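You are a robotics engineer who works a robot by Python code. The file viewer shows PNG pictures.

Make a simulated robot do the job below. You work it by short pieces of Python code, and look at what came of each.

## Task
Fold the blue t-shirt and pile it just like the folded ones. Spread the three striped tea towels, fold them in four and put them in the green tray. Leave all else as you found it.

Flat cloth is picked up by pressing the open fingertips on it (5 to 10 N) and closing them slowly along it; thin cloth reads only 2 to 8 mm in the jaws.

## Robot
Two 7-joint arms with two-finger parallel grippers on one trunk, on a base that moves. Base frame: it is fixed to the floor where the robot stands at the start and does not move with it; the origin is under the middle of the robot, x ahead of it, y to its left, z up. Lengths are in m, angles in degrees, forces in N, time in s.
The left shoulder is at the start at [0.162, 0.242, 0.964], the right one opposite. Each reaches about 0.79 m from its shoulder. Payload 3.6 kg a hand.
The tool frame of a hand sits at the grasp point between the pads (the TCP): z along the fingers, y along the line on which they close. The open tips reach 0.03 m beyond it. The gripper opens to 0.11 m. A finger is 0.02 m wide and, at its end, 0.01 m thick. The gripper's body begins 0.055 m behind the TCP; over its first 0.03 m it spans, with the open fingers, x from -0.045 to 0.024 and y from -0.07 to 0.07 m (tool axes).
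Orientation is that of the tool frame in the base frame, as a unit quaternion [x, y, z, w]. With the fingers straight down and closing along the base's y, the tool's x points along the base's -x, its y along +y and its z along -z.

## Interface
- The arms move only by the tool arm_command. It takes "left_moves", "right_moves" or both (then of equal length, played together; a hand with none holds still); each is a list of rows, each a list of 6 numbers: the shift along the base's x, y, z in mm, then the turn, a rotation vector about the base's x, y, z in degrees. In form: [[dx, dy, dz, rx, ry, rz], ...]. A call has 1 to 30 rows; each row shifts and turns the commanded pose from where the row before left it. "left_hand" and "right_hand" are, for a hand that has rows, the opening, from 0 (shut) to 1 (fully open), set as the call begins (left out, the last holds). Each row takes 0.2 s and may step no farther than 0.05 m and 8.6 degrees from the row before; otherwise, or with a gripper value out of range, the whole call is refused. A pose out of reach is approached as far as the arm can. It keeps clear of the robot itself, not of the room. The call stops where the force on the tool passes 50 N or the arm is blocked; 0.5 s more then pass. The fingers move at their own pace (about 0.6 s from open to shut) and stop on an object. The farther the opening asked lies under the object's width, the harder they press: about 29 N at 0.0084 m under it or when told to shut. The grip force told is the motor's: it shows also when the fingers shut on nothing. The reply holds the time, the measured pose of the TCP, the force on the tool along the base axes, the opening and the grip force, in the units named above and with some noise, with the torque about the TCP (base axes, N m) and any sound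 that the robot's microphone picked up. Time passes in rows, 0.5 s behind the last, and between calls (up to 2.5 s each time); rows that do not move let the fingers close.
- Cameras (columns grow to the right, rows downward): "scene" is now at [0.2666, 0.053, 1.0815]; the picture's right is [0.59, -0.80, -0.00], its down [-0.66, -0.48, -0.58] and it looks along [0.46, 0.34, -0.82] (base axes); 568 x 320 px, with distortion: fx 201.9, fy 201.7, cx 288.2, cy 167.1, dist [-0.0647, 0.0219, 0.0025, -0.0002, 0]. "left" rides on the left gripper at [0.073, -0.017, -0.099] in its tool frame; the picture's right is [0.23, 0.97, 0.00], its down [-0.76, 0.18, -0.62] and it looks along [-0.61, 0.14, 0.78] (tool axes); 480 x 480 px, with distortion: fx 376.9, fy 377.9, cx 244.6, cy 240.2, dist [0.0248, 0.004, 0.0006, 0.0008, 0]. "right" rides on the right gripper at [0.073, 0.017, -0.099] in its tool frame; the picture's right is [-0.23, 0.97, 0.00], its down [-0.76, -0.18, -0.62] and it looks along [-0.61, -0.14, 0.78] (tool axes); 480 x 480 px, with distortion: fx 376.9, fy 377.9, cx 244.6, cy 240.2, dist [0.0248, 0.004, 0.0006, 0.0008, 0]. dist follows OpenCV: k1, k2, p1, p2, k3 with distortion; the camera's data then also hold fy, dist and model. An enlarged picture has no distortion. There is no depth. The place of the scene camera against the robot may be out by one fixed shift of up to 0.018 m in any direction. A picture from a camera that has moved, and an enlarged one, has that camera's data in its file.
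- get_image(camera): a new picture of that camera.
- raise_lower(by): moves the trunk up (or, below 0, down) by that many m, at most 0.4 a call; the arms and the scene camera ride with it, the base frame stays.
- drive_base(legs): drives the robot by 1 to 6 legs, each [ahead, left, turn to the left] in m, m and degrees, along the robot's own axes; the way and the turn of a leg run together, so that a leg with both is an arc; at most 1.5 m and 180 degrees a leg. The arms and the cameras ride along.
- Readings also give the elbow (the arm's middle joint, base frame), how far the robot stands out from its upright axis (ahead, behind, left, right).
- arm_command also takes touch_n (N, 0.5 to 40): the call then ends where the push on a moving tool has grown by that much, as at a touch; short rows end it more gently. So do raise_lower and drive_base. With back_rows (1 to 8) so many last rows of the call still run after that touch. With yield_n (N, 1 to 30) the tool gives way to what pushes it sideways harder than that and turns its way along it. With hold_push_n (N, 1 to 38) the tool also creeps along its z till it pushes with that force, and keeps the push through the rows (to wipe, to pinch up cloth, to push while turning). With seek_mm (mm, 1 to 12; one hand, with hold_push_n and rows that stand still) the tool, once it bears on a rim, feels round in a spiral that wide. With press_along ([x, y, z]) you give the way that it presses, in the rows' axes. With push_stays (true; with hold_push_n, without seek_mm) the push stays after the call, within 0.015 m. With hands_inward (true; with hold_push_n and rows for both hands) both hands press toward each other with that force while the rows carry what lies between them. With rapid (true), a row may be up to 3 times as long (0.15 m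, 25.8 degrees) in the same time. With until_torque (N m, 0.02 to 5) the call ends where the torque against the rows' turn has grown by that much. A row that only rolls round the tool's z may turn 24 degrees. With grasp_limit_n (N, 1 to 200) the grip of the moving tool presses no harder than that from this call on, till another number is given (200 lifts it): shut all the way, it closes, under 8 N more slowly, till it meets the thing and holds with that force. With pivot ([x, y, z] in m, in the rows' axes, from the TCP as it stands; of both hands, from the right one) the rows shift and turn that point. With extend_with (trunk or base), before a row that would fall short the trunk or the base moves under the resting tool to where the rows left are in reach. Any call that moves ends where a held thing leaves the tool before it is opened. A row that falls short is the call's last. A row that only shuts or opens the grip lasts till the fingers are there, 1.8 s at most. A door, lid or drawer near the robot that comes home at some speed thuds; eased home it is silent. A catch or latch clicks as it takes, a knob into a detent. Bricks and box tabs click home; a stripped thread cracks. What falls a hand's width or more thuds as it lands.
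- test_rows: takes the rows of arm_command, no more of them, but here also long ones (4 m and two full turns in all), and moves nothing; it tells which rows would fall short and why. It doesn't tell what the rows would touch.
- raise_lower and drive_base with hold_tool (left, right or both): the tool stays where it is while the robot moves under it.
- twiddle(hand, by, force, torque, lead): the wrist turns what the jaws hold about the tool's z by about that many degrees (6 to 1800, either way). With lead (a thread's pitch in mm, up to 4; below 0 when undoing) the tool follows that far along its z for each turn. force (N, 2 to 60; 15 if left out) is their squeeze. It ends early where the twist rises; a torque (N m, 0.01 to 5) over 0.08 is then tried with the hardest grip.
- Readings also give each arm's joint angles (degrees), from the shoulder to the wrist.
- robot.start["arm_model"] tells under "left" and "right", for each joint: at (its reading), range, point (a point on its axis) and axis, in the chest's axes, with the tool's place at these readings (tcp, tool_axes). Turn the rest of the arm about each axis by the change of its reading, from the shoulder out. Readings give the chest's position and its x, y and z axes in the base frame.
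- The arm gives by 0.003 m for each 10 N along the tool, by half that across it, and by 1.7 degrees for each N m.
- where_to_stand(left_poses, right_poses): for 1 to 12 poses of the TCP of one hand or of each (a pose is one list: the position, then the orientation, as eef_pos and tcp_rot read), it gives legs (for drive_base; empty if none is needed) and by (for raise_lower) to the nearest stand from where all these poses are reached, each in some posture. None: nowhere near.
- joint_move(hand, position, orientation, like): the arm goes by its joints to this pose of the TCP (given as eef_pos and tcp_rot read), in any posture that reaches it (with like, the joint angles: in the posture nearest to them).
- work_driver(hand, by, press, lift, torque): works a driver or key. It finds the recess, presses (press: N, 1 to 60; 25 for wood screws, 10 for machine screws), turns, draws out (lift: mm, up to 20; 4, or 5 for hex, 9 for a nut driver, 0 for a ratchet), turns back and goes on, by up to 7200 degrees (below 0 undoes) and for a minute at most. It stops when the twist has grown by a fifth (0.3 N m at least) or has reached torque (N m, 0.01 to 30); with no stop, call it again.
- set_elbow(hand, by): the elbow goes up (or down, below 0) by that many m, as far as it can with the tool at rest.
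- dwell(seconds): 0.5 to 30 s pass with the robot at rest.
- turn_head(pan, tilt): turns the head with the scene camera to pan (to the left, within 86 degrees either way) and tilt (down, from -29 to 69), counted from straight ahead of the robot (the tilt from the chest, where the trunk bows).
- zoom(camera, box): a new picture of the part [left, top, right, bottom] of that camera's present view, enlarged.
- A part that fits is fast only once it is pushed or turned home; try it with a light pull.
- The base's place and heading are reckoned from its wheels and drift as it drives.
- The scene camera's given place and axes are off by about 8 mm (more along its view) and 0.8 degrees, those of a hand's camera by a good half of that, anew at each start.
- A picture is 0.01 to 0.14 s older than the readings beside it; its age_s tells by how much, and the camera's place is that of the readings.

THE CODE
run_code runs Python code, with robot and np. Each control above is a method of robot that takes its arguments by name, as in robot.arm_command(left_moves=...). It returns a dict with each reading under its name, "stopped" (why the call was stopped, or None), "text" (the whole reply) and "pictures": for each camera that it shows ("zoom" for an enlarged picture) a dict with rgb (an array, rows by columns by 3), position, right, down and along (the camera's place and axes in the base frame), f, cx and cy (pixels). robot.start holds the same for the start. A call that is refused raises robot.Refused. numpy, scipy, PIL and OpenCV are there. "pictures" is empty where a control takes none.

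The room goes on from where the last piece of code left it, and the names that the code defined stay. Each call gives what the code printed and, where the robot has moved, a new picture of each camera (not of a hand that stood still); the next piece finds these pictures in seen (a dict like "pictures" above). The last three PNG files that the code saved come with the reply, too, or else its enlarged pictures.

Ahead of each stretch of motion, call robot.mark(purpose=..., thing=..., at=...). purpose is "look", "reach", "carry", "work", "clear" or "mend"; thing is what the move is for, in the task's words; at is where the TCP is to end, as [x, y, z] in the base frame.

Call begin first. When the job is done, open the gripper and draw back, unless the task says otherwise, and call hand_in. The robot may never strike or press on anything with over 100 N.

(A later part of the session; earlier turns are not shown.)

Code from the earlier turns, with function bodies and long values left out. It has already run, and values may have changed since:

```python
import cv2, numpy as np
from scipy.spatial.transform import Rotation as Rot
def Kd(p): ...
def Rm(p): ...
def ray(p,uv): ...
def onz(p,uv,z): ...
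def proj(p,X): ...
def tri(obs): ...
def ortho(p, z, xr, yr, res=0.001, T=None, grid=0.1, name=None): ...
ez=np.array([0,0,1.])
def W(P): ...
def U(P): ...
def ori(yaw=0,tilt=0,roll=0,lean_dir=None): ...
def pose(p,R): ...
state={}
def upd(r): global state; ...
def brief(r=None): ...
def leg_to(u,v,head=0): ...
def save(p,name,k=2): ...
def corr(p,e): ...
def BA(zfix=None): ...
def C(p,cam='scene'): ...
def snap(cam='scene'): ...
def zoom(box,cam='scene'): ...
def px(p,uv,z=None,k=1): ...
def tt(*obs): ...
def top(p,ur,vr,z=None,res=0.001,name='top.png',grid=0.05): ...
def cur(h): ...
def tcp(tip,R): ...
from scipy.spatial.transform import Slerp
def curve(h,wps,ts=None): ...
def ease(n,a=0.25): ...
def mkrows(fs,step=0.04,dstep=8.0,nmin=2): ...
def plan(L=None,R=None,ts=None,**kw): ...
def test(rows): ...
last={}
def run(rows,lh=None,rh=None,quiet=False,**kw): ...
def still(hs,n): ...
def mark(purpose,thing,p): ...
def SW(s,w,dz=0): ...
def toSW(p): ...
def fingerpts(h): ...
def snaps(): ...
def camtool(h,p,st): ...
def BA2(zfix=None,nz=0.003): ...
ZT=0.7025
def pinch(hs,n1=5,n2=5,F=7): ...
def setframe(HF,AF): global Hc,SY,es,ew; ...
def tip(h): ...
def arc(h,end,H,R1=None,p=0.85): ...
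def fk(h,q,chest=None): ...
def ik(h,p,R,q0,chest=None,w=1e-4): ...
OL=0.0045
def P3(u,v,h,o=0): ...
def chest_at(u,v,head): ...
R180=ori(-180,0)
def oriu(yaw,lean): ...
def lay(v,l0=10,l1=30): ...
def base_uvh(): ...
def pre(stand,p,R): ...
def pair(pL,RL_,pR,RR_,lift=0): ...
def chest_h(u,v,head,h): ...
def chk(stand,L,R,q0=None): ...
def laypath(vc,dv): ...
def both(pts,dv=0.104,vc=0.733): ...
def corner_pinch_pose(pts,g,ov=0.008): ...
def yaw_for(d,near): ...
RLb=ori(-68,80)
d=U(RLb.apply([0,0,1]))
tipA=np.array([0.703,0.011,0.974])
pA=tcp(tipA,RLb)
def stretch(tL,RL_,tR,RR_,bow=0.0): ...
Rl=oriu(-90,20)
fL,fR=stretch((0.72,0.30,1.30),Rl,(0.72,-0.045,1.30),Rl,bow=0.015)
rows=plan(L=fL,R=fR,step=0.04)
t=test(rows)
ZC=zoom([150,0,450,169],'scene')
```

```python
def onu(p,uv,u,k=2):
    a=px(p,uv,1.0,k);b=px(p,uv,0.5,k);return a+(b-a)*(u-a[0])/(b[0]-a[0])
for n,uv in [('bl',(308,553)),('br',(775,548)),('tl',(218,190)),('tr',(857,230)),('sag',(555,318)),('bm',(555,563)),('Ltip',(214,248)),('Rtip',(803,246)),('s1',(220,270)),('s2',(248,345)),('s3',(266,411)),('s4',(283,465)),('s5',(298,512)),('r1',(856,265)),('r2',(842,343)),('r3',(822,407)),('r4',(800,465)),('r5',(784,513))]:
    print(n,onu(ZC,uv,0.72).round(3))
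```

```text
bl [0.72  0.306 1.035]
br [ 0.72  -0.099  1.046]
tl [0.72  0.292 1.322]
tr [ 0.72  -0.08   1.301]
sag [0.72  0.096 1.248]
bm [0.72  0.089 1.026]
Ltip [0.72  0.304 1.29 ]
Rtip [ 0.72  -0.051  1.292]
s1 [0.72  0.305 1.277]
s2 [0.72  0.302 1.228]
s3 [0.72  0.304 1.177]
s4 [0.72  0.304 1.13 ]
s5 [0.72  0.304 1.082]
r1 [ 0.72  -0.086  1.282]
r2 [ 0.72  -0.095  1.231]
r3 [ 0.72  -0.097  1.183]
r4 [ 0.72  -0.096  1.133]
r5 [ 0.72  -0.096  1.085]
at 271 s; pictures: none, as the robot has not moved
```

```python
def segd(a,b,c,d):
    s=np.linspace(0,1,15)[:,None];P=a+(b-a)*s;Q=c+(d-c)*s
    return np.min(np.linalg.norm(P[:,None]-Q[None],axis=2))
def sw(stand,h,p,R):
    ch=chest_h(*stand);pts=fk(h,state[h+'_joint angles'],ch)[2]
    w=np.array(p)-0.19*U(R.apply([0,0,1]));return np.linalg.norm(w-pts[1])
un,uf,vr,vl=0.53,0.83,-0.10,0.31
for h in (0.06,0.09,0.12):
    st=(0.14,0.096,0,h)
    print('lay',h,[round(sw(st,hh,tcp(p,oriu(-90,l)),oriu(-90,l)),3) for hh,p,l in [('left',(0.83,0.30,0.96),22),('right',(0.83,-0.07,0.96),22),('left',(0.56,0.30,0.712),22),('right',(0.56,-0.07,0.712),22)]])
    for st in [(0.18,0.10,-18,h),(0.20,0.10,-18,h),(0.20,0.10,-25,h),(0.20,0.13,-25,h)]:
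        print('  f1',st,[round(sw(st,hh,P3(u,v,0),R180),3) for hh,u,v in [('left',uf-.012,vr+.02),('right',un+.012,vr+.02),('left',uf-.012,vl-.03),('right',un+.012,vl-.03)]])
    for st in [(0.15,0.2,0,h),(0.17,0.2,0,h),(0.19,0.2,0,h)]:
        print('  f2',st,[round(sw(st,hh,P3(u,v,0),R180),3) for hh,u,v in [('left',uf-.02,vl-.012),('right',uf-.02,0.12),('left',un+.03,vl-.012),('right',un+.03,0.12)]])
```

```text
lay 0.06 [np.float64(0.495), np.float64(0.499), np.float64(0.234), np.float64(0.243)]
  f1 (0.18, 0.1, -18, 0.06) [np.float64(0.58), np.float64(0.339), np.float64(0.448), np.float64(0.557)]
  f1 (0.2, 0.1, -18, 0.06) [np.float64(0.565), np.float64(0.32), np.float64(0.429), np.float64(0.546)]
  f1 (0.2, 0.1, -25, 0.06) [np.float64(0.532), np.float64(0.352), np.float64(0.408), np.float64(0.568)]
  f1 (0.2, 0.13, -25, 0.06) [np.float64(0.552), np.float64(0.345), np.float64(0.408), np.float64(0.544)]
  f2 (0.15, 0.2, 0, 0.06) [np.float64(0.555), np.float64(0.56), np.float64(0.328), np.float64(0.336)]
  f2 (0.17, 0.2, 0, 0.06) [np.float64(0.536), np.float64(0.541), np.float64(0.311), np.float64(0.32)]
  f2 (0.19, 0.2, 0, 0.06) [np.float64(0.517), np.float64(0.522), np.float64(0.295), np.float64(0.304)]
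lay 0.09 [np.float64(0.5), np.float64(0.504), np.float64(0.261), np.float64(0.269)]
  f1 (0.18, 0.1, -18, 0.09) [np.float64(0.598), np.float64(0.359), np.float64(0.468), np.float64(0.567)]
  f1 (0.2, 0.1, -18, 0.09) [np.float64(0.583), np.float64(0.342), np.float64(0.449), np.float64(0.556)]
  f1 (0.2, 0.1, -25, 0.09) [np.float64(0.551), np.float64(0.372), np.float64(0.428), np.float64(0.577)]
  f1 (0.2, 0.13, -25, 0.09) [np.float64(0.571), np.float64(0.365), np.float64(0.428), np.float64(0.554)]
  f2 (0.15, 0.2, 0, 0.09) [np.float64(0.574), np.float64(0.579), np.float64(0.349), np.float64(0.357)]
  f2 (0.17, 0.2, 0, 0.09) [np.float64(0.555), np.float64(0.56), np.float64(0.333), np.float64(0.341)]
  f2 (0.19, 0.2, 0, 0.09) [np.float64(0.536), np.float64(0.542), np.float64(0.317), np.float64(0.326)]
lay 0.12 [np.float64(0.507), np.float64(0.511), np.float64(0.289), np.float64(0.297)]
  f1 (0.18, 0.1, -18, 0.12) [np.float64(0.617), np.float64(0.382), np.float64(0.49), np.float64(0.579)]
  f1 (0.2, 0.1, -18, 0.12) [np.float64(0.603), np.float64(0.365), np.float64(0.471), np.float64(0.568)]
  f1 (0.2, 0.1, -25, 0.12) [np.float64(0.572), np.float64(0.393), np.float64(0.45), np.float64(0.587)]
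  f1 (0.2, 0.13, -25, 0.12) [np.float64(0.591), np.float64(0.388), np.float64(0.45), np.float64(0.565)]
  f2 (0.15, 0.2, 0, 0.12) [np.float64(0.594), np.float64(0.599), np.float64(0.373), np.float64(0.38)]
  f2 (0.17, 0.2, 0, 0.12) [np.float64(0.575), np.float64(0.58), np.float64(0.357), np.float64(0.365)]
  f2 (0.19, 0.2, 0, 0.12) [np.float64(0.557), np.float64(0.562), np.float64(0.341), np.float64(0.35)]
at 271 s; pictures: none, as the robot has not moved
```

```python
def hnow(): return -0.085-state['trunk travel left (down, up)'][0]
def trunk(h): 
    r=upd(robot.raise_lower(by=float(h-hnow())));print('trunk',round(hnow(),3),r['stopped']);return r
mark('carry','red striped tea towel',(0.55,0.30,0.74))
trunk(0.09); brief()
Rl=oriu(-90,22)
vL,vR=0.315,-0.052
def laypath(v,o=0):
    return [(tcp((0.835,v,ZT+0.285),Rl),Rl),(tcp((0.80,v,ZT+0.235),Rl),Rl),(tcp((0.615,v,ZT+0.045),Rl),Rl),(tcp((0.56,v,ZT+0.012+o),Rl),Rl)]
rows=plan(L=laypath(vL,0.002),R=laypath(vR),ts=[0.30,0.44,0.86,1.0],step=0.035)
t=test(rows)
if 'short' not in t:
    run(rows)
    snaps(); ZC=zoom([150,110,430,268],'scene'); save(ZC,'ZC.png',2)
```

```text
trunk 0.09 None
t 275.5 stopped=None
 l tcp [0.7102 0.2999 1.0424] tip [0.7204 0.2999 1.0142] z [ 0.34  0.   -0.94] y [0.94 0.   0.34] F [ 0.6 -0.4  0.4] gap 0.0021 gf 29.1
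    q [153.0, 36.9, -121.8, 101.9, -96.1, 85.3, 121.0] elbow [0.449 0.512 1.237]
 r tcp [ 0.7089 -0.0446  1.042 ] tip [ 0.7193 -0.0443  1.0138] z [ 0.34  0.01 -0.94] y [ 0.94 -0.01  0.34] F [ 0.3  0.4 -0.2] gap 0.0021 gf 29.5
    q [139.1, 34.8, -102.3, 101.1, -111.4, 99.8, -55.3] elbow [ 0.496 -0.293  1.198]
 base uv [0.1398 0.0959] head 0.3 trunk [-0.175, 0.588] chest [0.241 0.101 1.061]
25 rows: every row is in reach
["left joints allow a turn about the tool's z of: [360.0, 0.0]", "right joints allow a turn about the tool's z of: [170.0, -190.0]"]
t 281.2 stopped=None
 l tcp [0.5508 0.3149 0.7445] tip [0.5619 0.315  0.7166] z [ 0.37  0.   -0.93] y [ 0.93 -0.    0.37] F [ 0.3 -0.6  0.3] gap 0.0021 gf 29.2
    q [113.1, 49.0, -132.8, 139.6, -163.7, 79.3, 172.6] elbow [0.477 0.566 1.064]
 r tcp [ 0.5496 -0.0517  0.7416] tip [ 0.5607 -0.0519  0.7137] z [ 0.37 -0.01 -0.93] y [0.93 0.01 0.37] F [0.4 0.8 0. ] gap 0.0021 gf 28.8
    q [108.5, 36.3, -126.7, 137.3, -163.4, 87.4, -1.5] elbow [ 0.528 -0.304  1.05 ]
 base uv [0.1398 0.0959] head 0.3 trunk [-0.175, 0.588] chest [0.24  0.101 1.063]
at 281 s; pictures: scene, right, left, ZC.png
```

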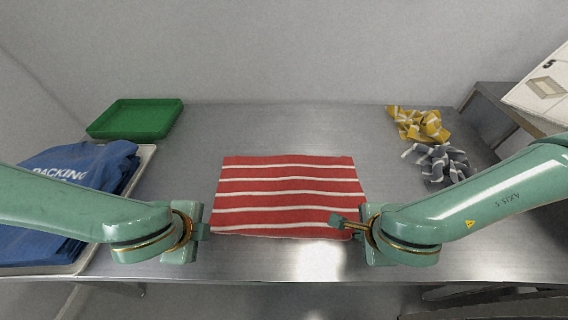

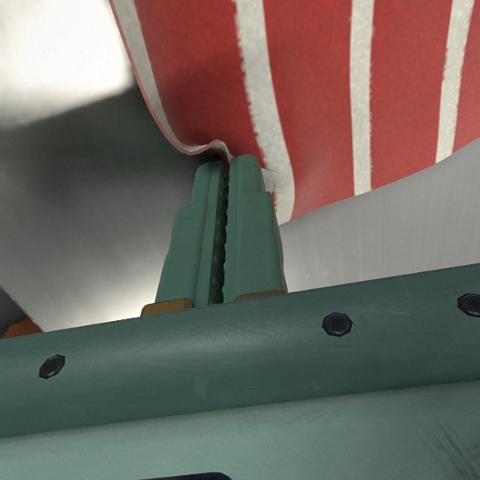

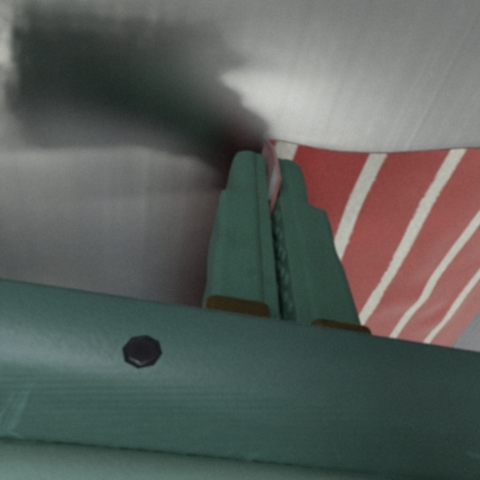

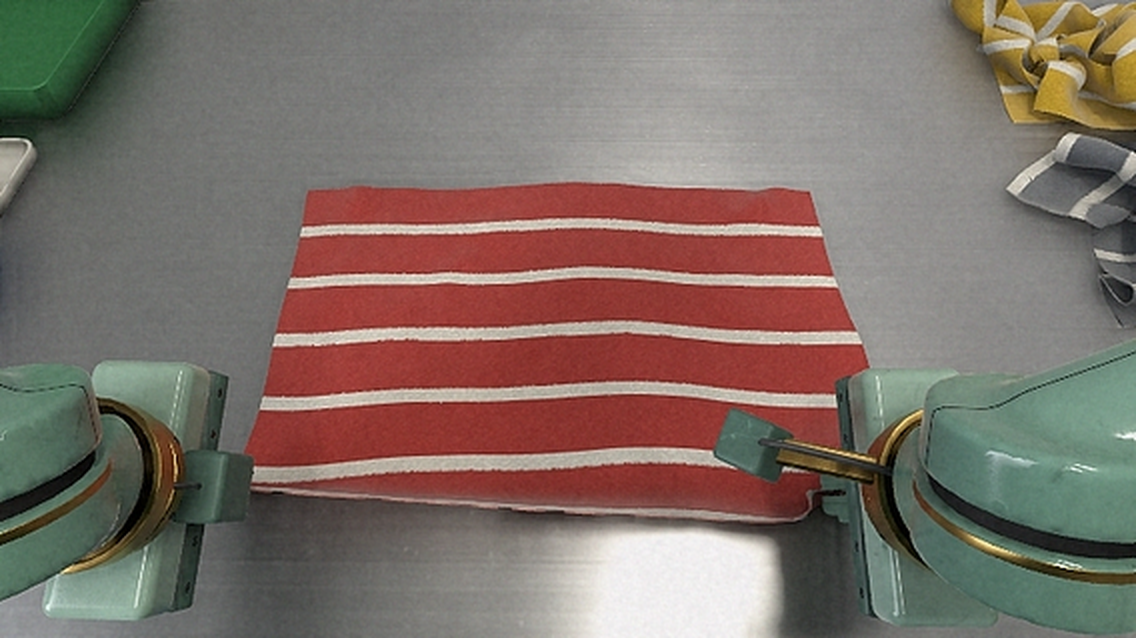

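```python
for n,uv in [('fl',(308,190)),('fr',(809,191)),('fm',(580,183)),('r3',(860,338)),('l3',(273,341)),('l5',(253,474)),('nm',(700,520))]:
    print(n,px(ZC,uv,ZT+0.002,2).round(3))
ST1=(0.21,0.12,-24)
hL=pre(ST1,P3(0.81,-0.075,0.09),R180); hR=pre(ST1,P3(0.54,-0.075,0.09),R180)
print(hL[0],hR[0])
def rel(h,hp):
    p,R=cur(h)
    return [(p+np.array([-0.004,0,0.003]),R),(p+np.array([-0.04,0,0.008]),R),(p+np.array([-0.04,0,0.06]),R),hp]
rows=plan(L=rel('left',hL),R=rel('right',hR),ts=[0.1,0.25,0.4,1.0])
t=test(rows)
```

```text
fl [0.818 0.327 0.704]
fr [ 0.821 -0.088  0.704]
fm [0.828 0.102 0.704]
r3 [ 0.679 -0.097  0.704]
l3 [0.671 0.32  0.705]
l5 [0.574 0.308 0.704]
nm [0.548 0.03  0.704]
[0.7669 0.1651 0.8225] [0.5209 0.054  0.8225]
22 rows: left hand would fall short: row 4, 5, 6, 8, 9 (row 4: joint 5, 7 at its end (1 is at the shoulder); short by 0.005 m and 1.0 degrees; another posture of the arm reaches the last pose; with extend_with the robot looks for a place from which the rows are in reach)
right hand would fall short: row 6, 7, 8, 9 (row 6: joint 4, 5 at its end (1 is at the shoulder); short by 0.003 m and 0.0 degrees; another posture of the arm reaches the last pose; with extend_with the robot looks for a place from which the rows are in reach)
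at 281 s; pictures: scene
```

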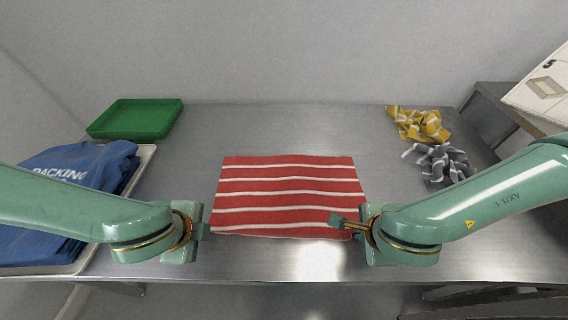

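```python
def rel(h,hp):
    t0=tip(h)
    Ra,Rb,Rc_=oriu(-90,19),oriu(-90,6),oriu(-105,0)
    return [(tcp(t0+np.array([-0.005,0,0.003]),Ra),Ra),(tcp(t0+np.array([-0.042,0,0.008]),Rb),Rb),(tcp(t0+np.array([-0.035,0,0.06]),Rc_),Rc_),hp]
rows=plan(L=rel('left',hL),R=rel('right',hR),ts=[0.1,0.25,0.42,1.0])
t=test(rows)
print(hL[1].apply([1,0,0]))
```

```text
20 rows: every row is in reach
[0.7672 0.6414 0.    ]
at 281 s; pictures: scene
```

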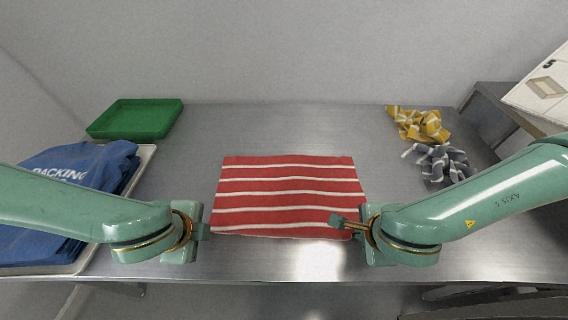

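```python
def lead(rows,n=1): return {k:[[0.]*6]*n+v for k,v in rows.items()}
mark('clear','red striped tea towel',hL[0])
run(lead(rows),lh=0.32,rh=0.32)
S0=snap('scene'); Z0=zoom([150,110,430,268],'scene'); save(Z0,'Z0.png',2)
def drive(*stands):
    legs=[leg_to(*stands[0])]
    r=upd(robot.drive_base(legs=legs))
    for c,p in r['pictures'].items(): last[c]=C(p,c)
    print('drive',np.round(base_uvh(),3),r['stopped']);return r
mark('reach','red striped tea towel',P3(0.81,-0.075,0.09))
drive(ST1); brief(); snaps()
top(last['scene'],(0.45,0.95),(-0.25,0.45),name='top.png')
```

```text
["left joints allow a turn about the tool's z of: [220.0, -120.0]", "right joints allow a turn about the tool's z of: [150.0, -230.0]"]
t 286.1 stopped=None
 l tcp [0.7649 0.1648 0.8211] tip [0.7649 0.1644 0.7911] z [-0.   -0.01 -1.  ] y [ 0.41 -0.91  0.01] F [ 0.1 -0.   0.1] gap 0.0351 gf 0.1
    q [113.0, 9.1, -112.0, 64.5, -99.8, 87.8, 49.9] elbow [0.568 0.368 1.082]
 r tcp [0.5205 0.0538 0.8228] tip [0.5207 0.0535 0.7928] z [ 0.01 -0.01 -1.  ] y [ 0.41 -0.91  0.01] F [0.5 0.2 0. ] gap 0.0351 gf 0.1
    q [106.7, 21.9, -99.4, 125.6, -126.0, 99.7, 49.5] elbow [ 0.562 -0.227  1.054]
 base uv [0.1398 0.0959] head 0.3 trunk [-0.175, 0.588] chest [0.241 0.101 1.062]
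drive [  0.205   0.127 -23.9  ] None
t 287.9 stopped=None
 l tcp [ 0.8042 -0.0775  0.8215] tip [ 0.8041 -0.0778  0.7915] z [-0.   -0.01 -1.  ] y [-0.01 -1.    0.01] F [0.1 0.1 0.3] gap 0.0351 gf 0.1
    q [113.0, 9.2, -112.0, 64.7, -100.0, 87.7, 50.2] elbow [0.71  0.189 1.083]
 r tcp [ 0.5356 -0.0769  0.8225] tip [ 0.5356 -0.0772  0.7925] z [ 0.   -0.01 -1.  ] y [-0.01 -1.    0.01] F [0.5 0.3 0. ] gap 0.0351 gf 0.1
    q [106.7, 22.0, -99.4, 125.7, -126.0, 99.6, 49.4] elbow [ 0.455 -0.35   1.054]
 base uv [0.2054 0.127 ] head -23.9 trunk [-0.176, 0.588] chest [0.301 0.083 1.062]
at 288 s; pictures: scene, right, left, Z0.png, top.png
```

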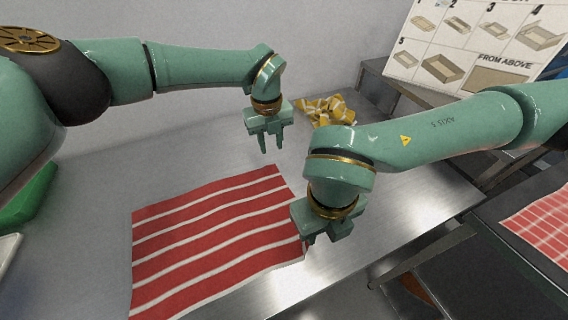

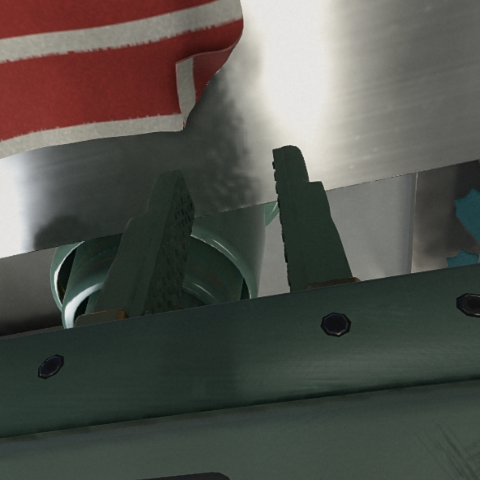

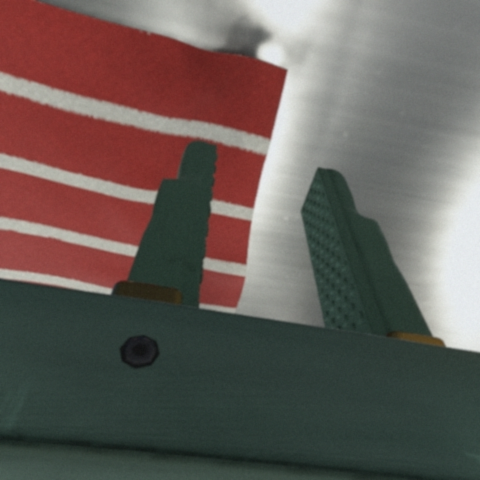

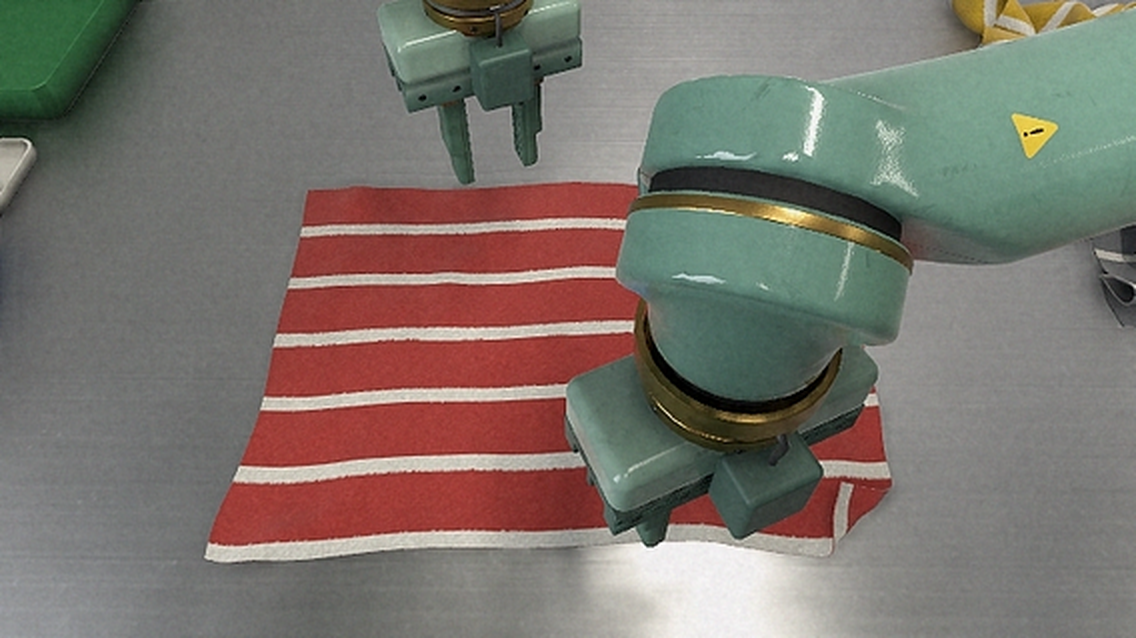

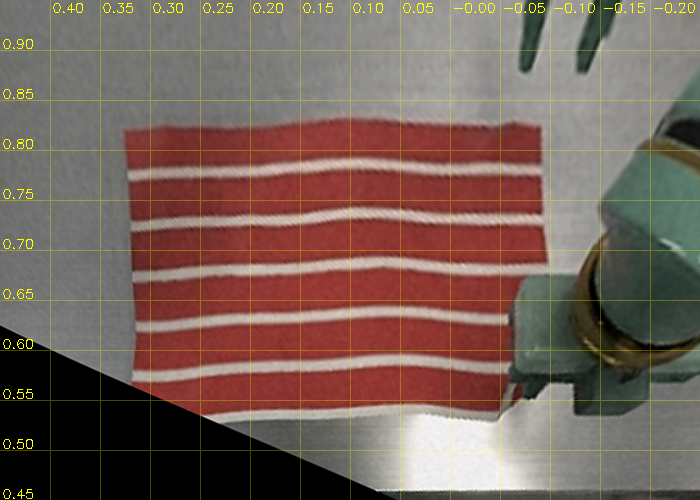

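```python
ZR=zoom([120,0,290,170],'right'); save(ZR,'ZR.png',2)
top(last['right'],(0.48,0.62),(-0.14,0.0),res=0.0002,name='tr.png',grid=0.01)
top(last['left'],(0.72,0.86),(-0.14,0.0),res=0.0002,name='tl.png',grid=0.01)
print(tt((last['right'],(176,62),1),(Z0,(840,484),2)),tt((last['right'],(184,130),1),(Z0,(833,554),2)))
```

```text
(array([ 0.5665, -0.0549,  0.7174]), array([0.0001, 0.0001])) (array([ 0.5283, -0.045 ,  0.708 ]), array([0.0003, 0.0003]))
at 288 s; pictures: ZR.png, tr.png, tl.png
```

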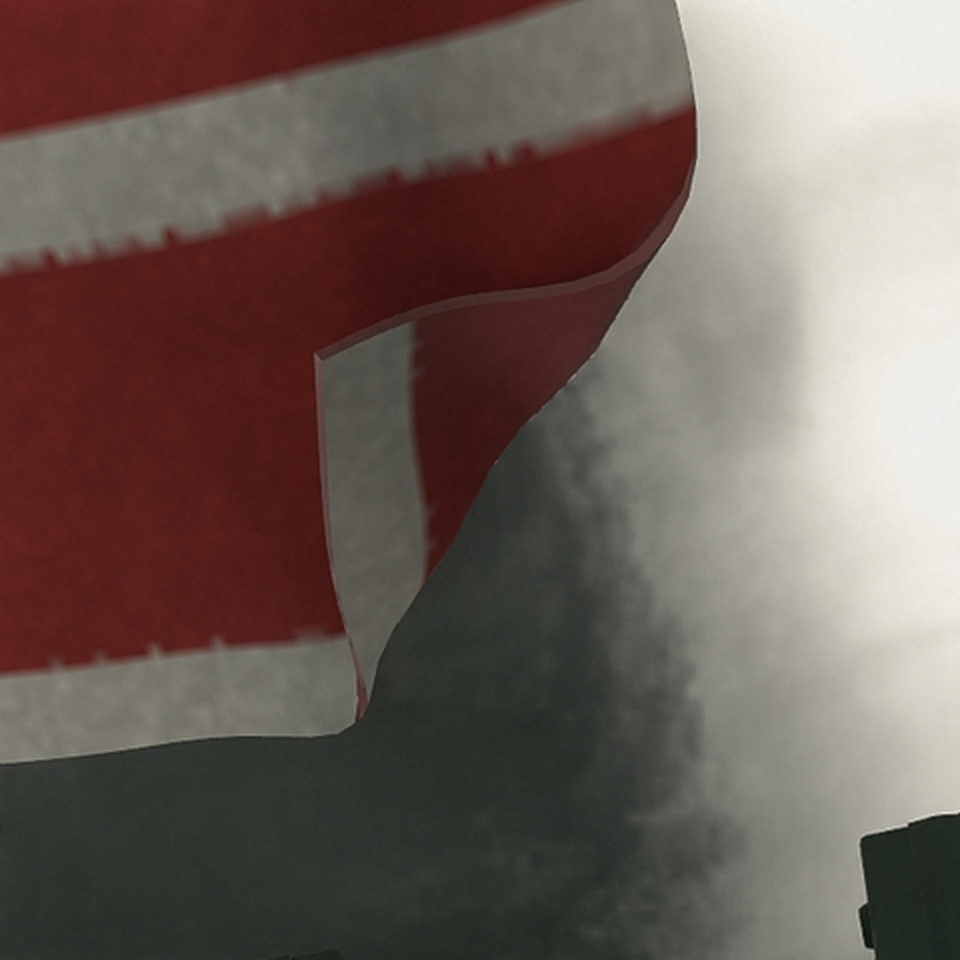

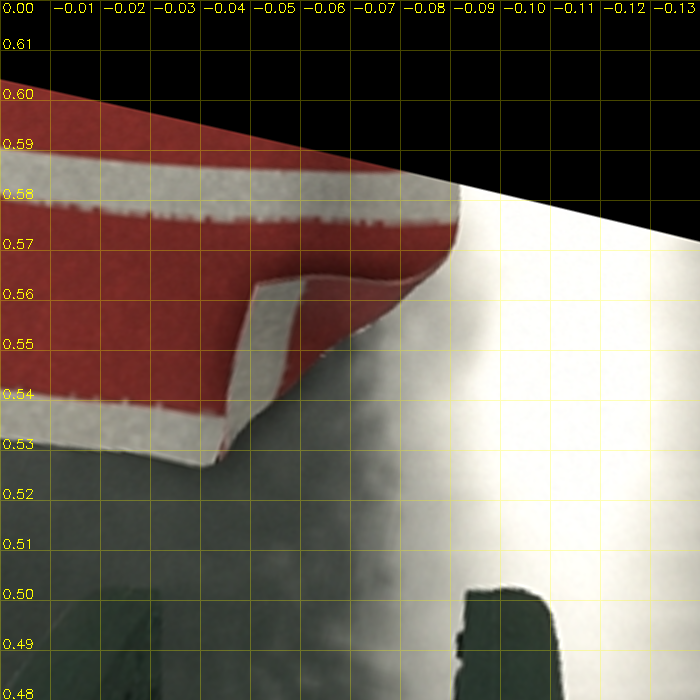

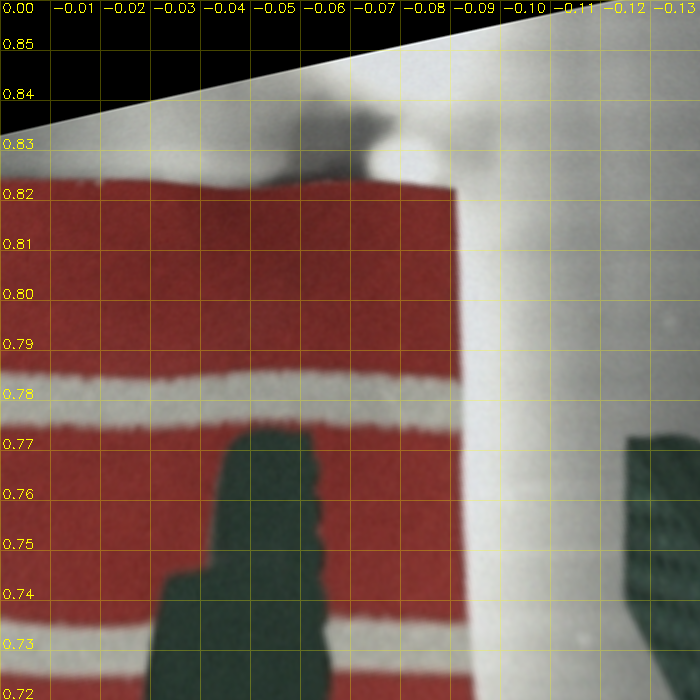

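```python
pL=P3(0.809,-0.0665,0.005,OL); pR=P3(0.539,-0.069,0.0065)
mark('reach','red striped tea towel',pR)
rows=plan(L=[(P3(0.808,-0.069,0.05),R180),(P3(0.809,-0.0665,0.02),R180),(P3(0.809,-0.0665,0.012),R180),(pL,R180)],
          R=[(P3(0.574,-0.016,0.04),R180),(P3(0.575,-0.012,0.009),R180),(P3(0.548,-0.054,0.008),R180),(pR,R180)],ts=[0.3,0.52,0.82,1.0],step=0.018)
t=test(rows)
if 'short' not in t:
    run(rows); snaps()
    top(last['right'],(0.48,0.62),(-0.14,0.0),res=0.0002,name='tr.png',grid=0.01)
    top(last['left'],(0.74,0.88),(-0.14,0.0),res=0.0002,name='tl.png',grid=0.01)
```

```text
20 rows: every row is in reach
["left joints allow a turn about the tool's z of: [220.0, -120.0]", "right joints allow a turn about the tool's z of: [140.0, -250.0]"]
t 292.9 stopped=None
 l tcp [ 0.8087 -0.0673  0.7425] tip [ 0.8087 -0.0673  0.7125] z [ 0.  0. -1.] y [-0. -1.  0.] F [ 0.1 -0.   0.1] gap 0.0351 gf 0.0
    q [104.4, 8.3, -113.7, 60.4, -102.5, 80.7, 51.4] elbow [0.709 0.185 1.035]
 r tcp [ 0.539  -0.069   0.7391] tip [ 0.5389 -0.069   0.7091] z [-0. -0. -1.] y [ 0. -1.  0.] F [0.7 0.2 0. ] gap 0.0351 gf 0.1
    q [97.7, 19.3, -107.2, 119.7, -134.8, 92.0, 52.1] elbow [ 0.46  -0.337  1.003]
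 base uv [0.2053 0.1271] head -23.8 trunk [-0.176, 0.588] chest [0.301 0.083 1.062]
at 293 s; pictures: scene, right, left, tr.png, tl.png
```

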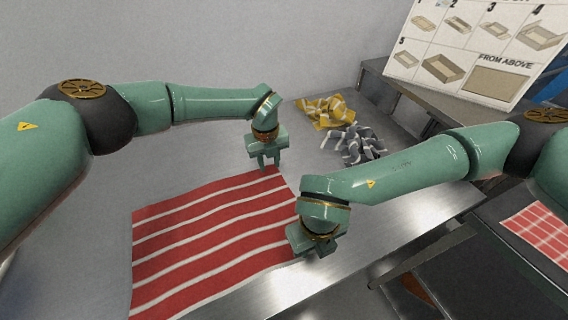

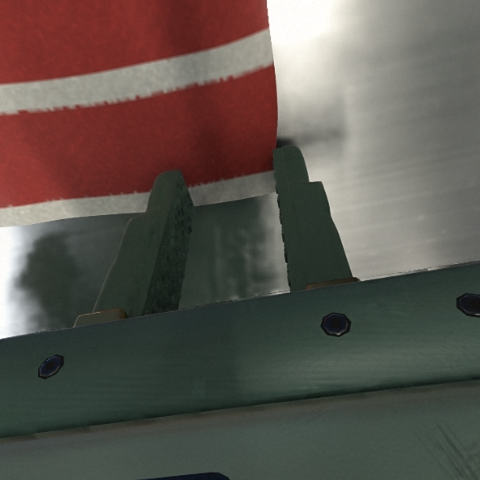

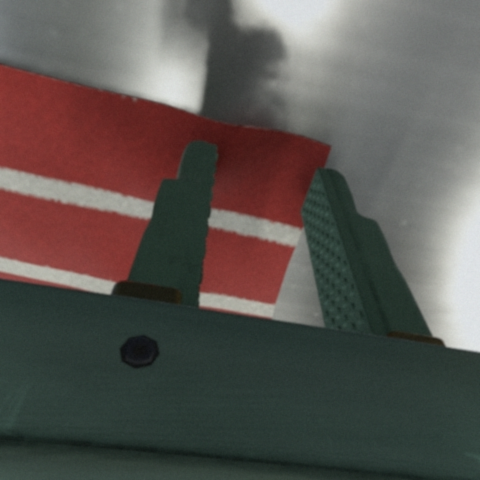

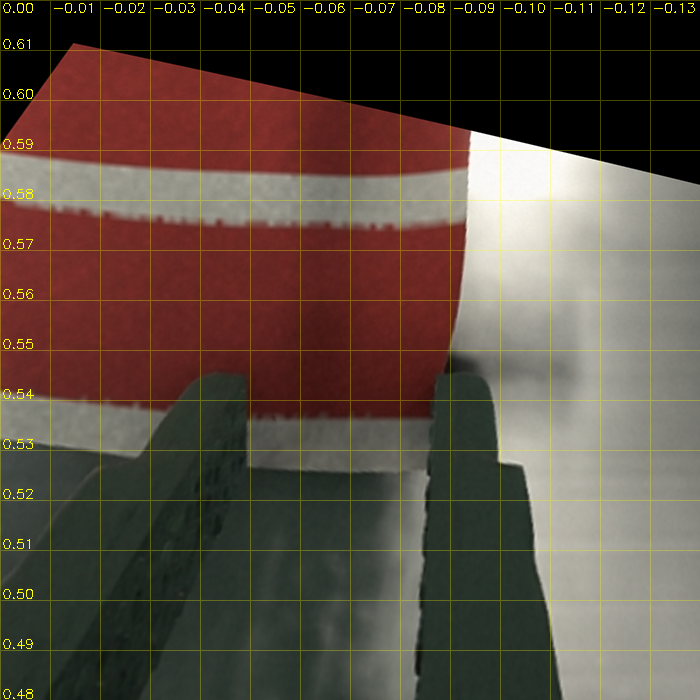

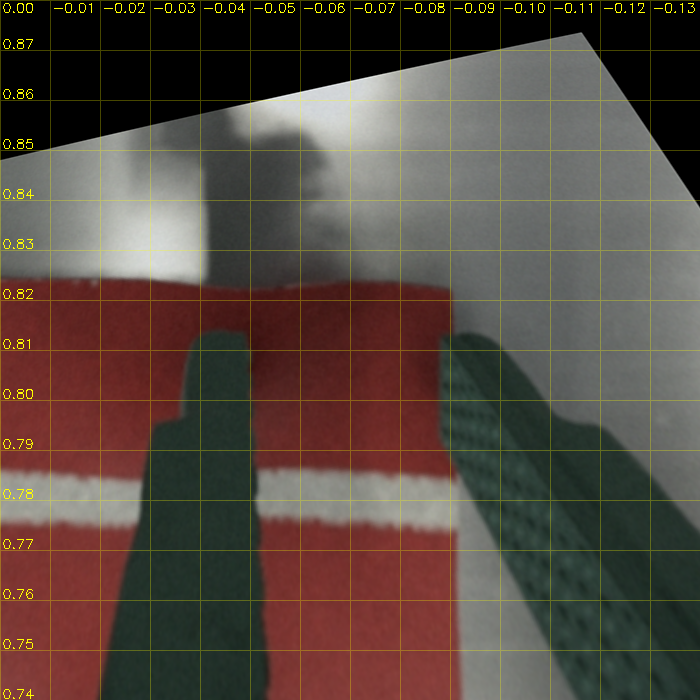

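```python
print('near-left',px(Z0,(205,559),ZT+0.002,2).round(3))
g=0.029
pL=P3(0.810,-0.0905+0.006+g/2,0.003,OL); pR=P3(0.539,-0.0885+0.006+g/2,0.004)
mark('reach','red striped tea towel',pR)
run(plan(L=[(pL,R180)],R=[(pR,R180)]),lh=g/0.11,rh=g/0.11,quiet=True)
pinch(['left','right'],4,4)
snaps()
```

```text
near-left [0.522 0.322 0.704]
["left joints allow a turn about the tool's z of: [220.0, -120.0]", "right joints allow a turn about the tool's z of: [140.0, -250.0]"]
["left joints allow a turn about the tool's z of: [220.0, -120.0]", "right joints allow a turn about the tool's z of: [140.0, -250.0]"]
push [([-0.8, 0.4, 8.0], 0.7341), ([0.5, 0.7, 9.8], 0.7316)]
["left joints allow a turn about the tool's z of: [220.0, -120.0]", "right joints allow a turn about the tool's z of: [140.0, -250.0]"]
t 300.7 stopped=None
 l tcp [ 0.8104 -0.07    0.7341] tip [ 0.8104 -0.07    0.7041] z [-0.  0. -1.] y [ 0.01 -1.   -0.  ] F [0.6 0.6 7.1] gap 0.0000 gf 1.5
    q [103.0, 7.0, -113.7, 57.6, -102.3, 80.5, 50.7] elbow [0.707 0.18  1.027]
 r tcp [ 0.539  -0.0679  0.7316] tip [ 0.5391 -0.0678  0.7016] z [ 0.  0. -1.] y [ 0. -1. -0.] F [ 0.2 -0.9  6.6] gap 0.0000 gf 1.6
    q [96.7, 19.3, -107.7, 119.2, -135.9, 91.1, 52.4] elbow [ 0.459 -0.337  0.997]
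 base uv [0.2053 0.1271] head -23.8 trunk [-0.176, 0.588] chest [0.3   0.083 1.062]
at 301 s; pictures: scene, right, left
```

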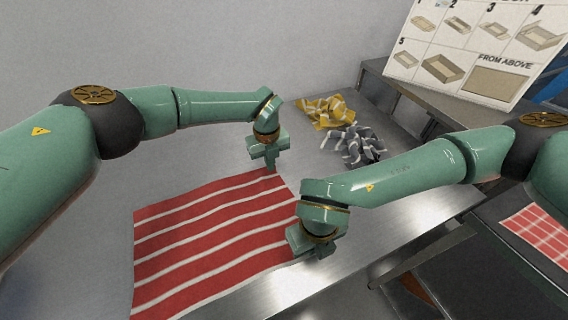

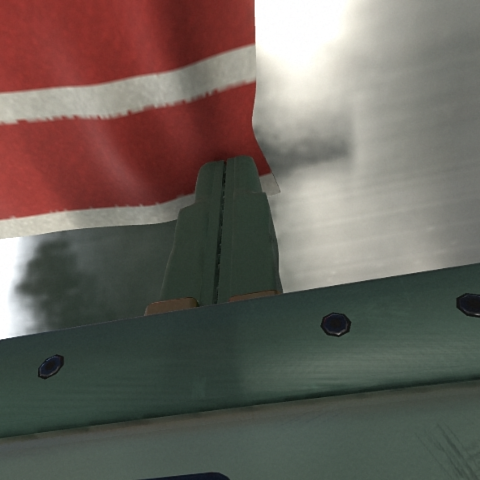

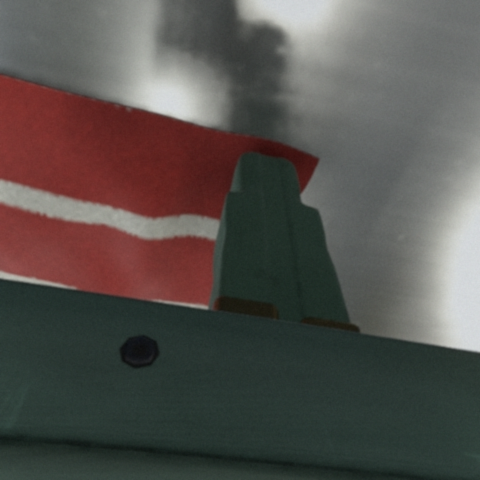

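```python
top(last['right'],(0.48,0.62),(-0.14,0.0),res=0.0002,name='tr.png',grid=0.01)
top(last['left'],(0.74,0.88),(-0.14,0.0),res=0.0002,name='tl.png',grid=0.01)
top(last['scene'],(0.45,0.95),(-0.25,0.45),name='top.png')
```

```text
at 301 s; pictures: tr.png, tl.png, top.png
```

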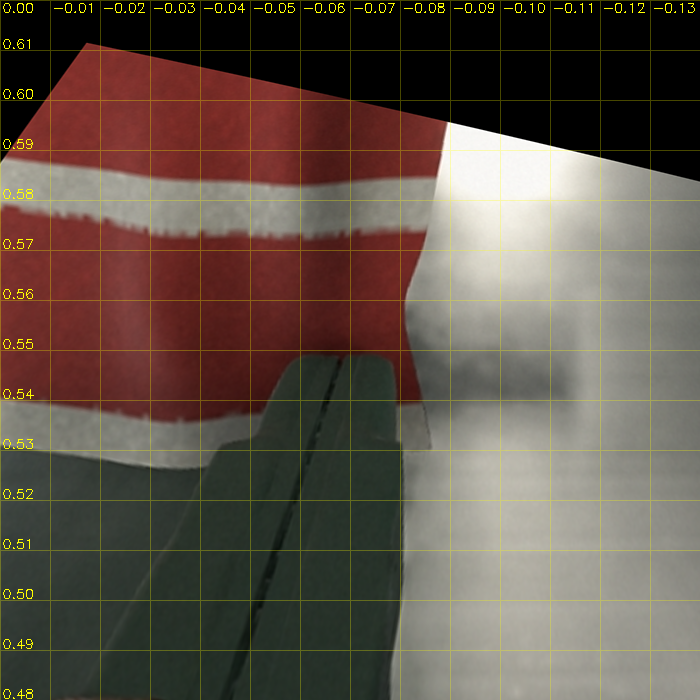

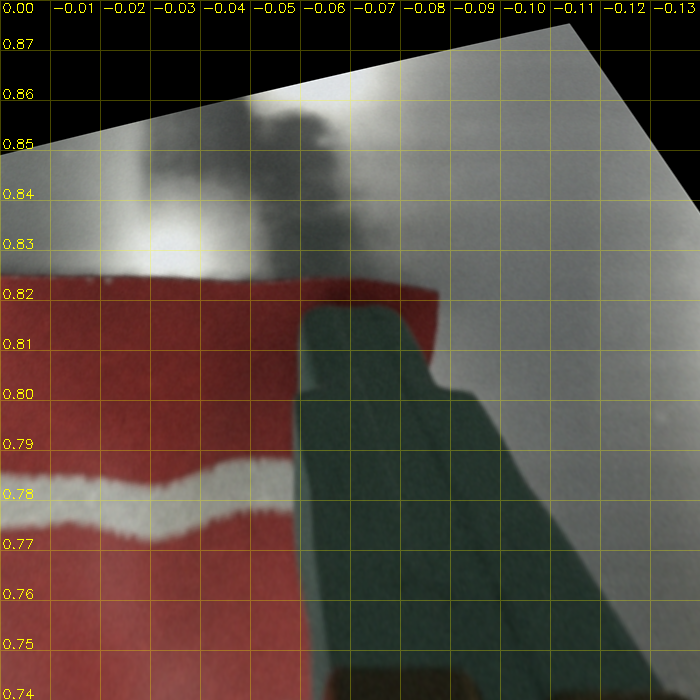

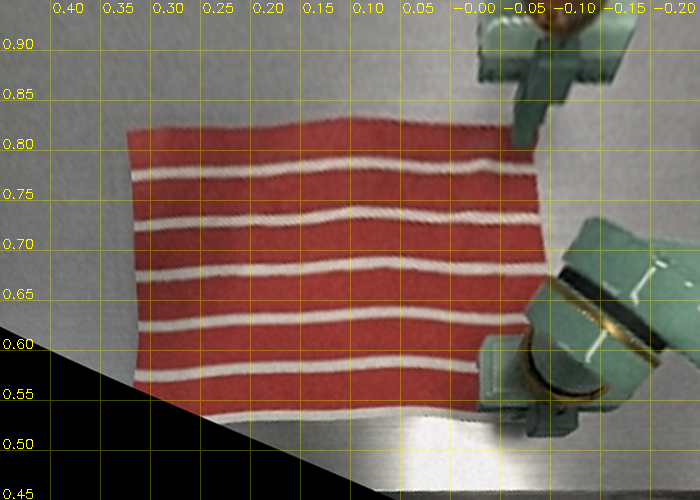

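```python
_run0=run
def run(rows,lh=None,rh=None,quiet=False,**kw):
    n=len(next(iter(rows.values())));k=int(np.ceil(n/30));m=int(np.ceil(n/k))
    for i in range(0,n,m):
        a={key:v[i:i+m] for key,v in rows.items()}
        if lh is not None: a['left_hand']=float(lh)
        if rh is not None: a['right_hand']=float(rh)
        r=upd(robot.arm_command(**a,**kw))
        for c,p in r['pictures'].items(): last[c]=C(p,c)
        extra=[l for l in r['text'].split('\n') if not l.startswith(('t:','left_','right_','trunk','robot x','stands','chest','head','left joints','right joints'))]
        if extra: print(extra)
        if r['stopped']: print('STOPPED',r['stopped']);break
    if not quiet: brief()
    return r
g=0.046
pL=P3(0.812,-0.087+0.008+g/2,0.003,0.002); pR=P3(0.539,-0.0855+0.008+g/2,0.003)
mark('mend','red striped tea towel',pR)
run(plan(L=[(cur('left')[0]+0.014*ez,R180)],R=[(cur('right')[0]+0.014*ez,R180)]),quiet=True)
run(plan(L=[(pL+0.009*ez,R180),(pL,R180)],R=[(pR+0.009*ez,R180),(pR,R180)],step=0.008),lh=g/0.11,rh=g/0.11,quiet=True)
snaps()
top(last['right'],(0.48,0.62),(-0.13,0.01),res=0.0002,name='tr.png',grid=0.01)
top(last['left'],(0.74,0.88),(-0.13,0.01),res=0.0002,name='tl.png',grid=0.01)
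```

```text
at 303 s; pictures: scene, right, left, tr.png, tl.png
```

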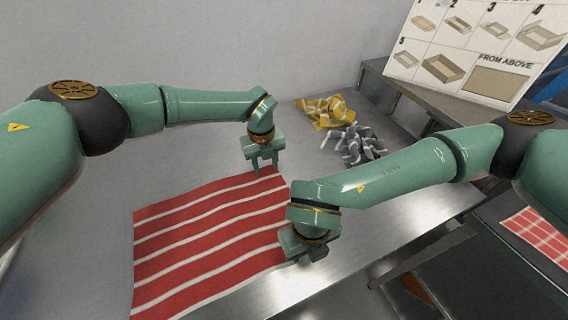

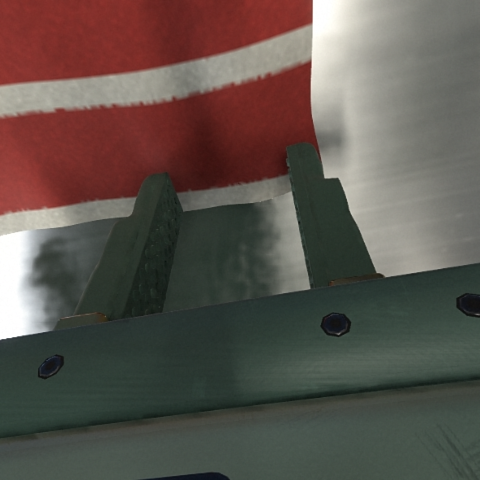

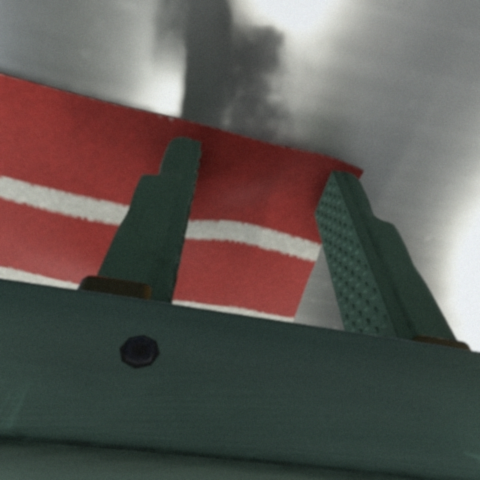

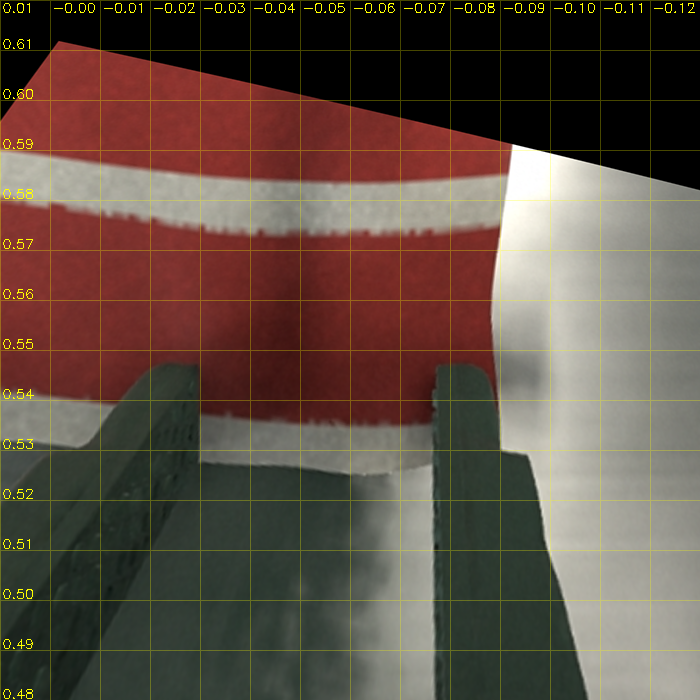

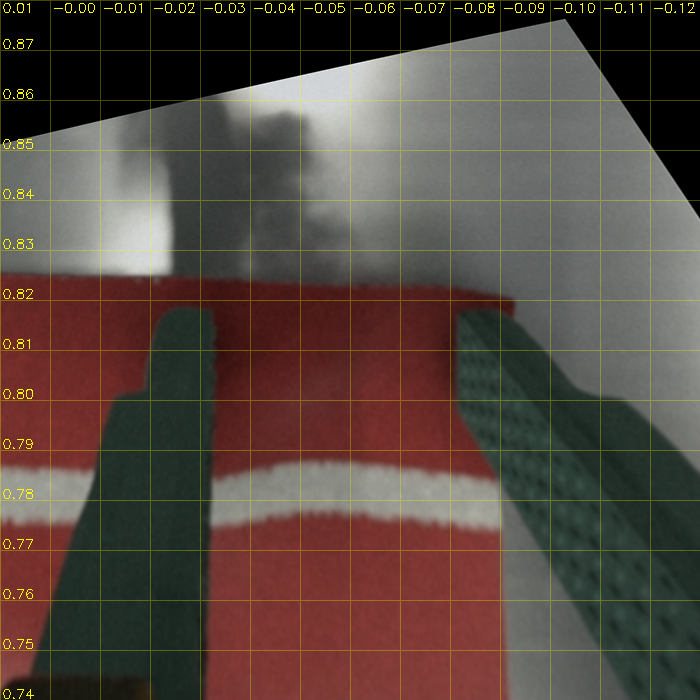

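```python
run(plan(L=[(pL+np.array([0,-0.004,-0.001]),R180)],R=[(pR+np.array([0,-0.004,-0.001]),R180)]),quiet=True)
pinch(['left','right'],3,4)
snaps()
```

```text
push [([0.7, 0.9, 7.3], 0.7341), ([0.3, -0.9, 8.9], 0.7314)]
t 306.7 stopped=None
 l tcp [ 0.8118 -0.0605  0.734 ] tip [ 0.8119 -0.0607  0.704 ] z [ 0. -0. -1.] y [-0. -1.  0.] F [ 0.1 -1.2  7. ] gap 0.0023 gf 28.9
    q [103.4, 9.2, -113.7, 60.4, -102.8, 79.7, 51.3] elbow [0.711 0.19  1.029]
 r tcp [ 0.5387 -0.0583  0.7315] tip [ 0.5389 -0.0582  0.7015] z [ 0.01  0.01 -1.  ] y [-0.   -1.   -0.01] F [-0.1 -0.5  6.5] gap 0.0023 gf 28.5
    q [96.3, 17.6, -107.4, 118.7, -136.2, 91.7, 53.6] elbow [ 0.465 -0.329  0.995]
 base uv [0.2053 0.1271] head -23.8 trunk [-0.176, 0.588] chest [0.3   0.083 1.062]
at 307 s; pictures: scene, right, left
```

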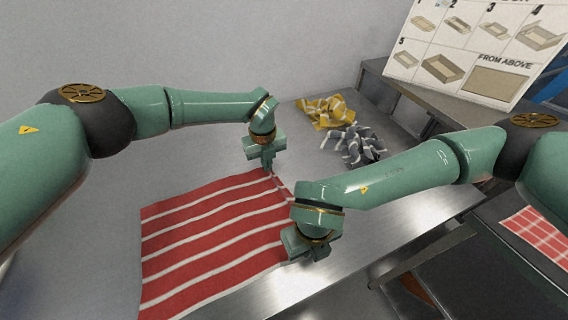

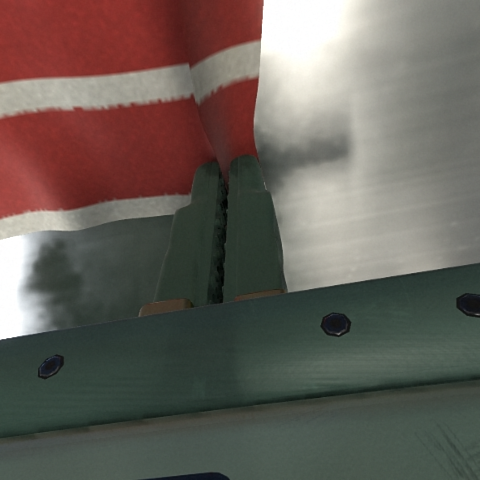

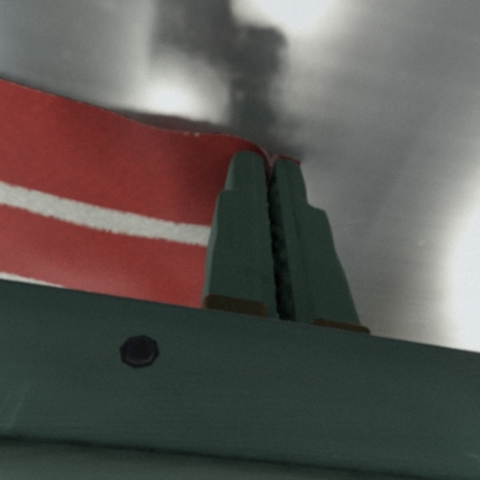

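```python
top(last['scene'],(0.45,0.95),(-0.25,0.45),name='top.png')
vl=0.303
fL=arc('left',(0.811,vl-0.054,ZT+0.014+0.002),0.125); fR=arc('right',(0.535,vl-0.054,ZT+0.014),0.125)
rows=plan(L=fL,R=fR,step=0.035)
t=test(rows)
```

```text
17 rows: right hand would fall short: row 12, 13, 14, 15 (row 12: joint 2 at its end (1 is at the shoulder); short by 0.032 m and 1.0 degrees; no clear posture reaches the last pose from here; it does with the base 0.0 m ahead and 0.1 to the left; it does with the tool turned by [29.0, 8.0, 0.0] degrees about the base axes; with extend_with the robot looks for a place from which the rows are in reach)
at 307 s; pictures: scene, top.png
```

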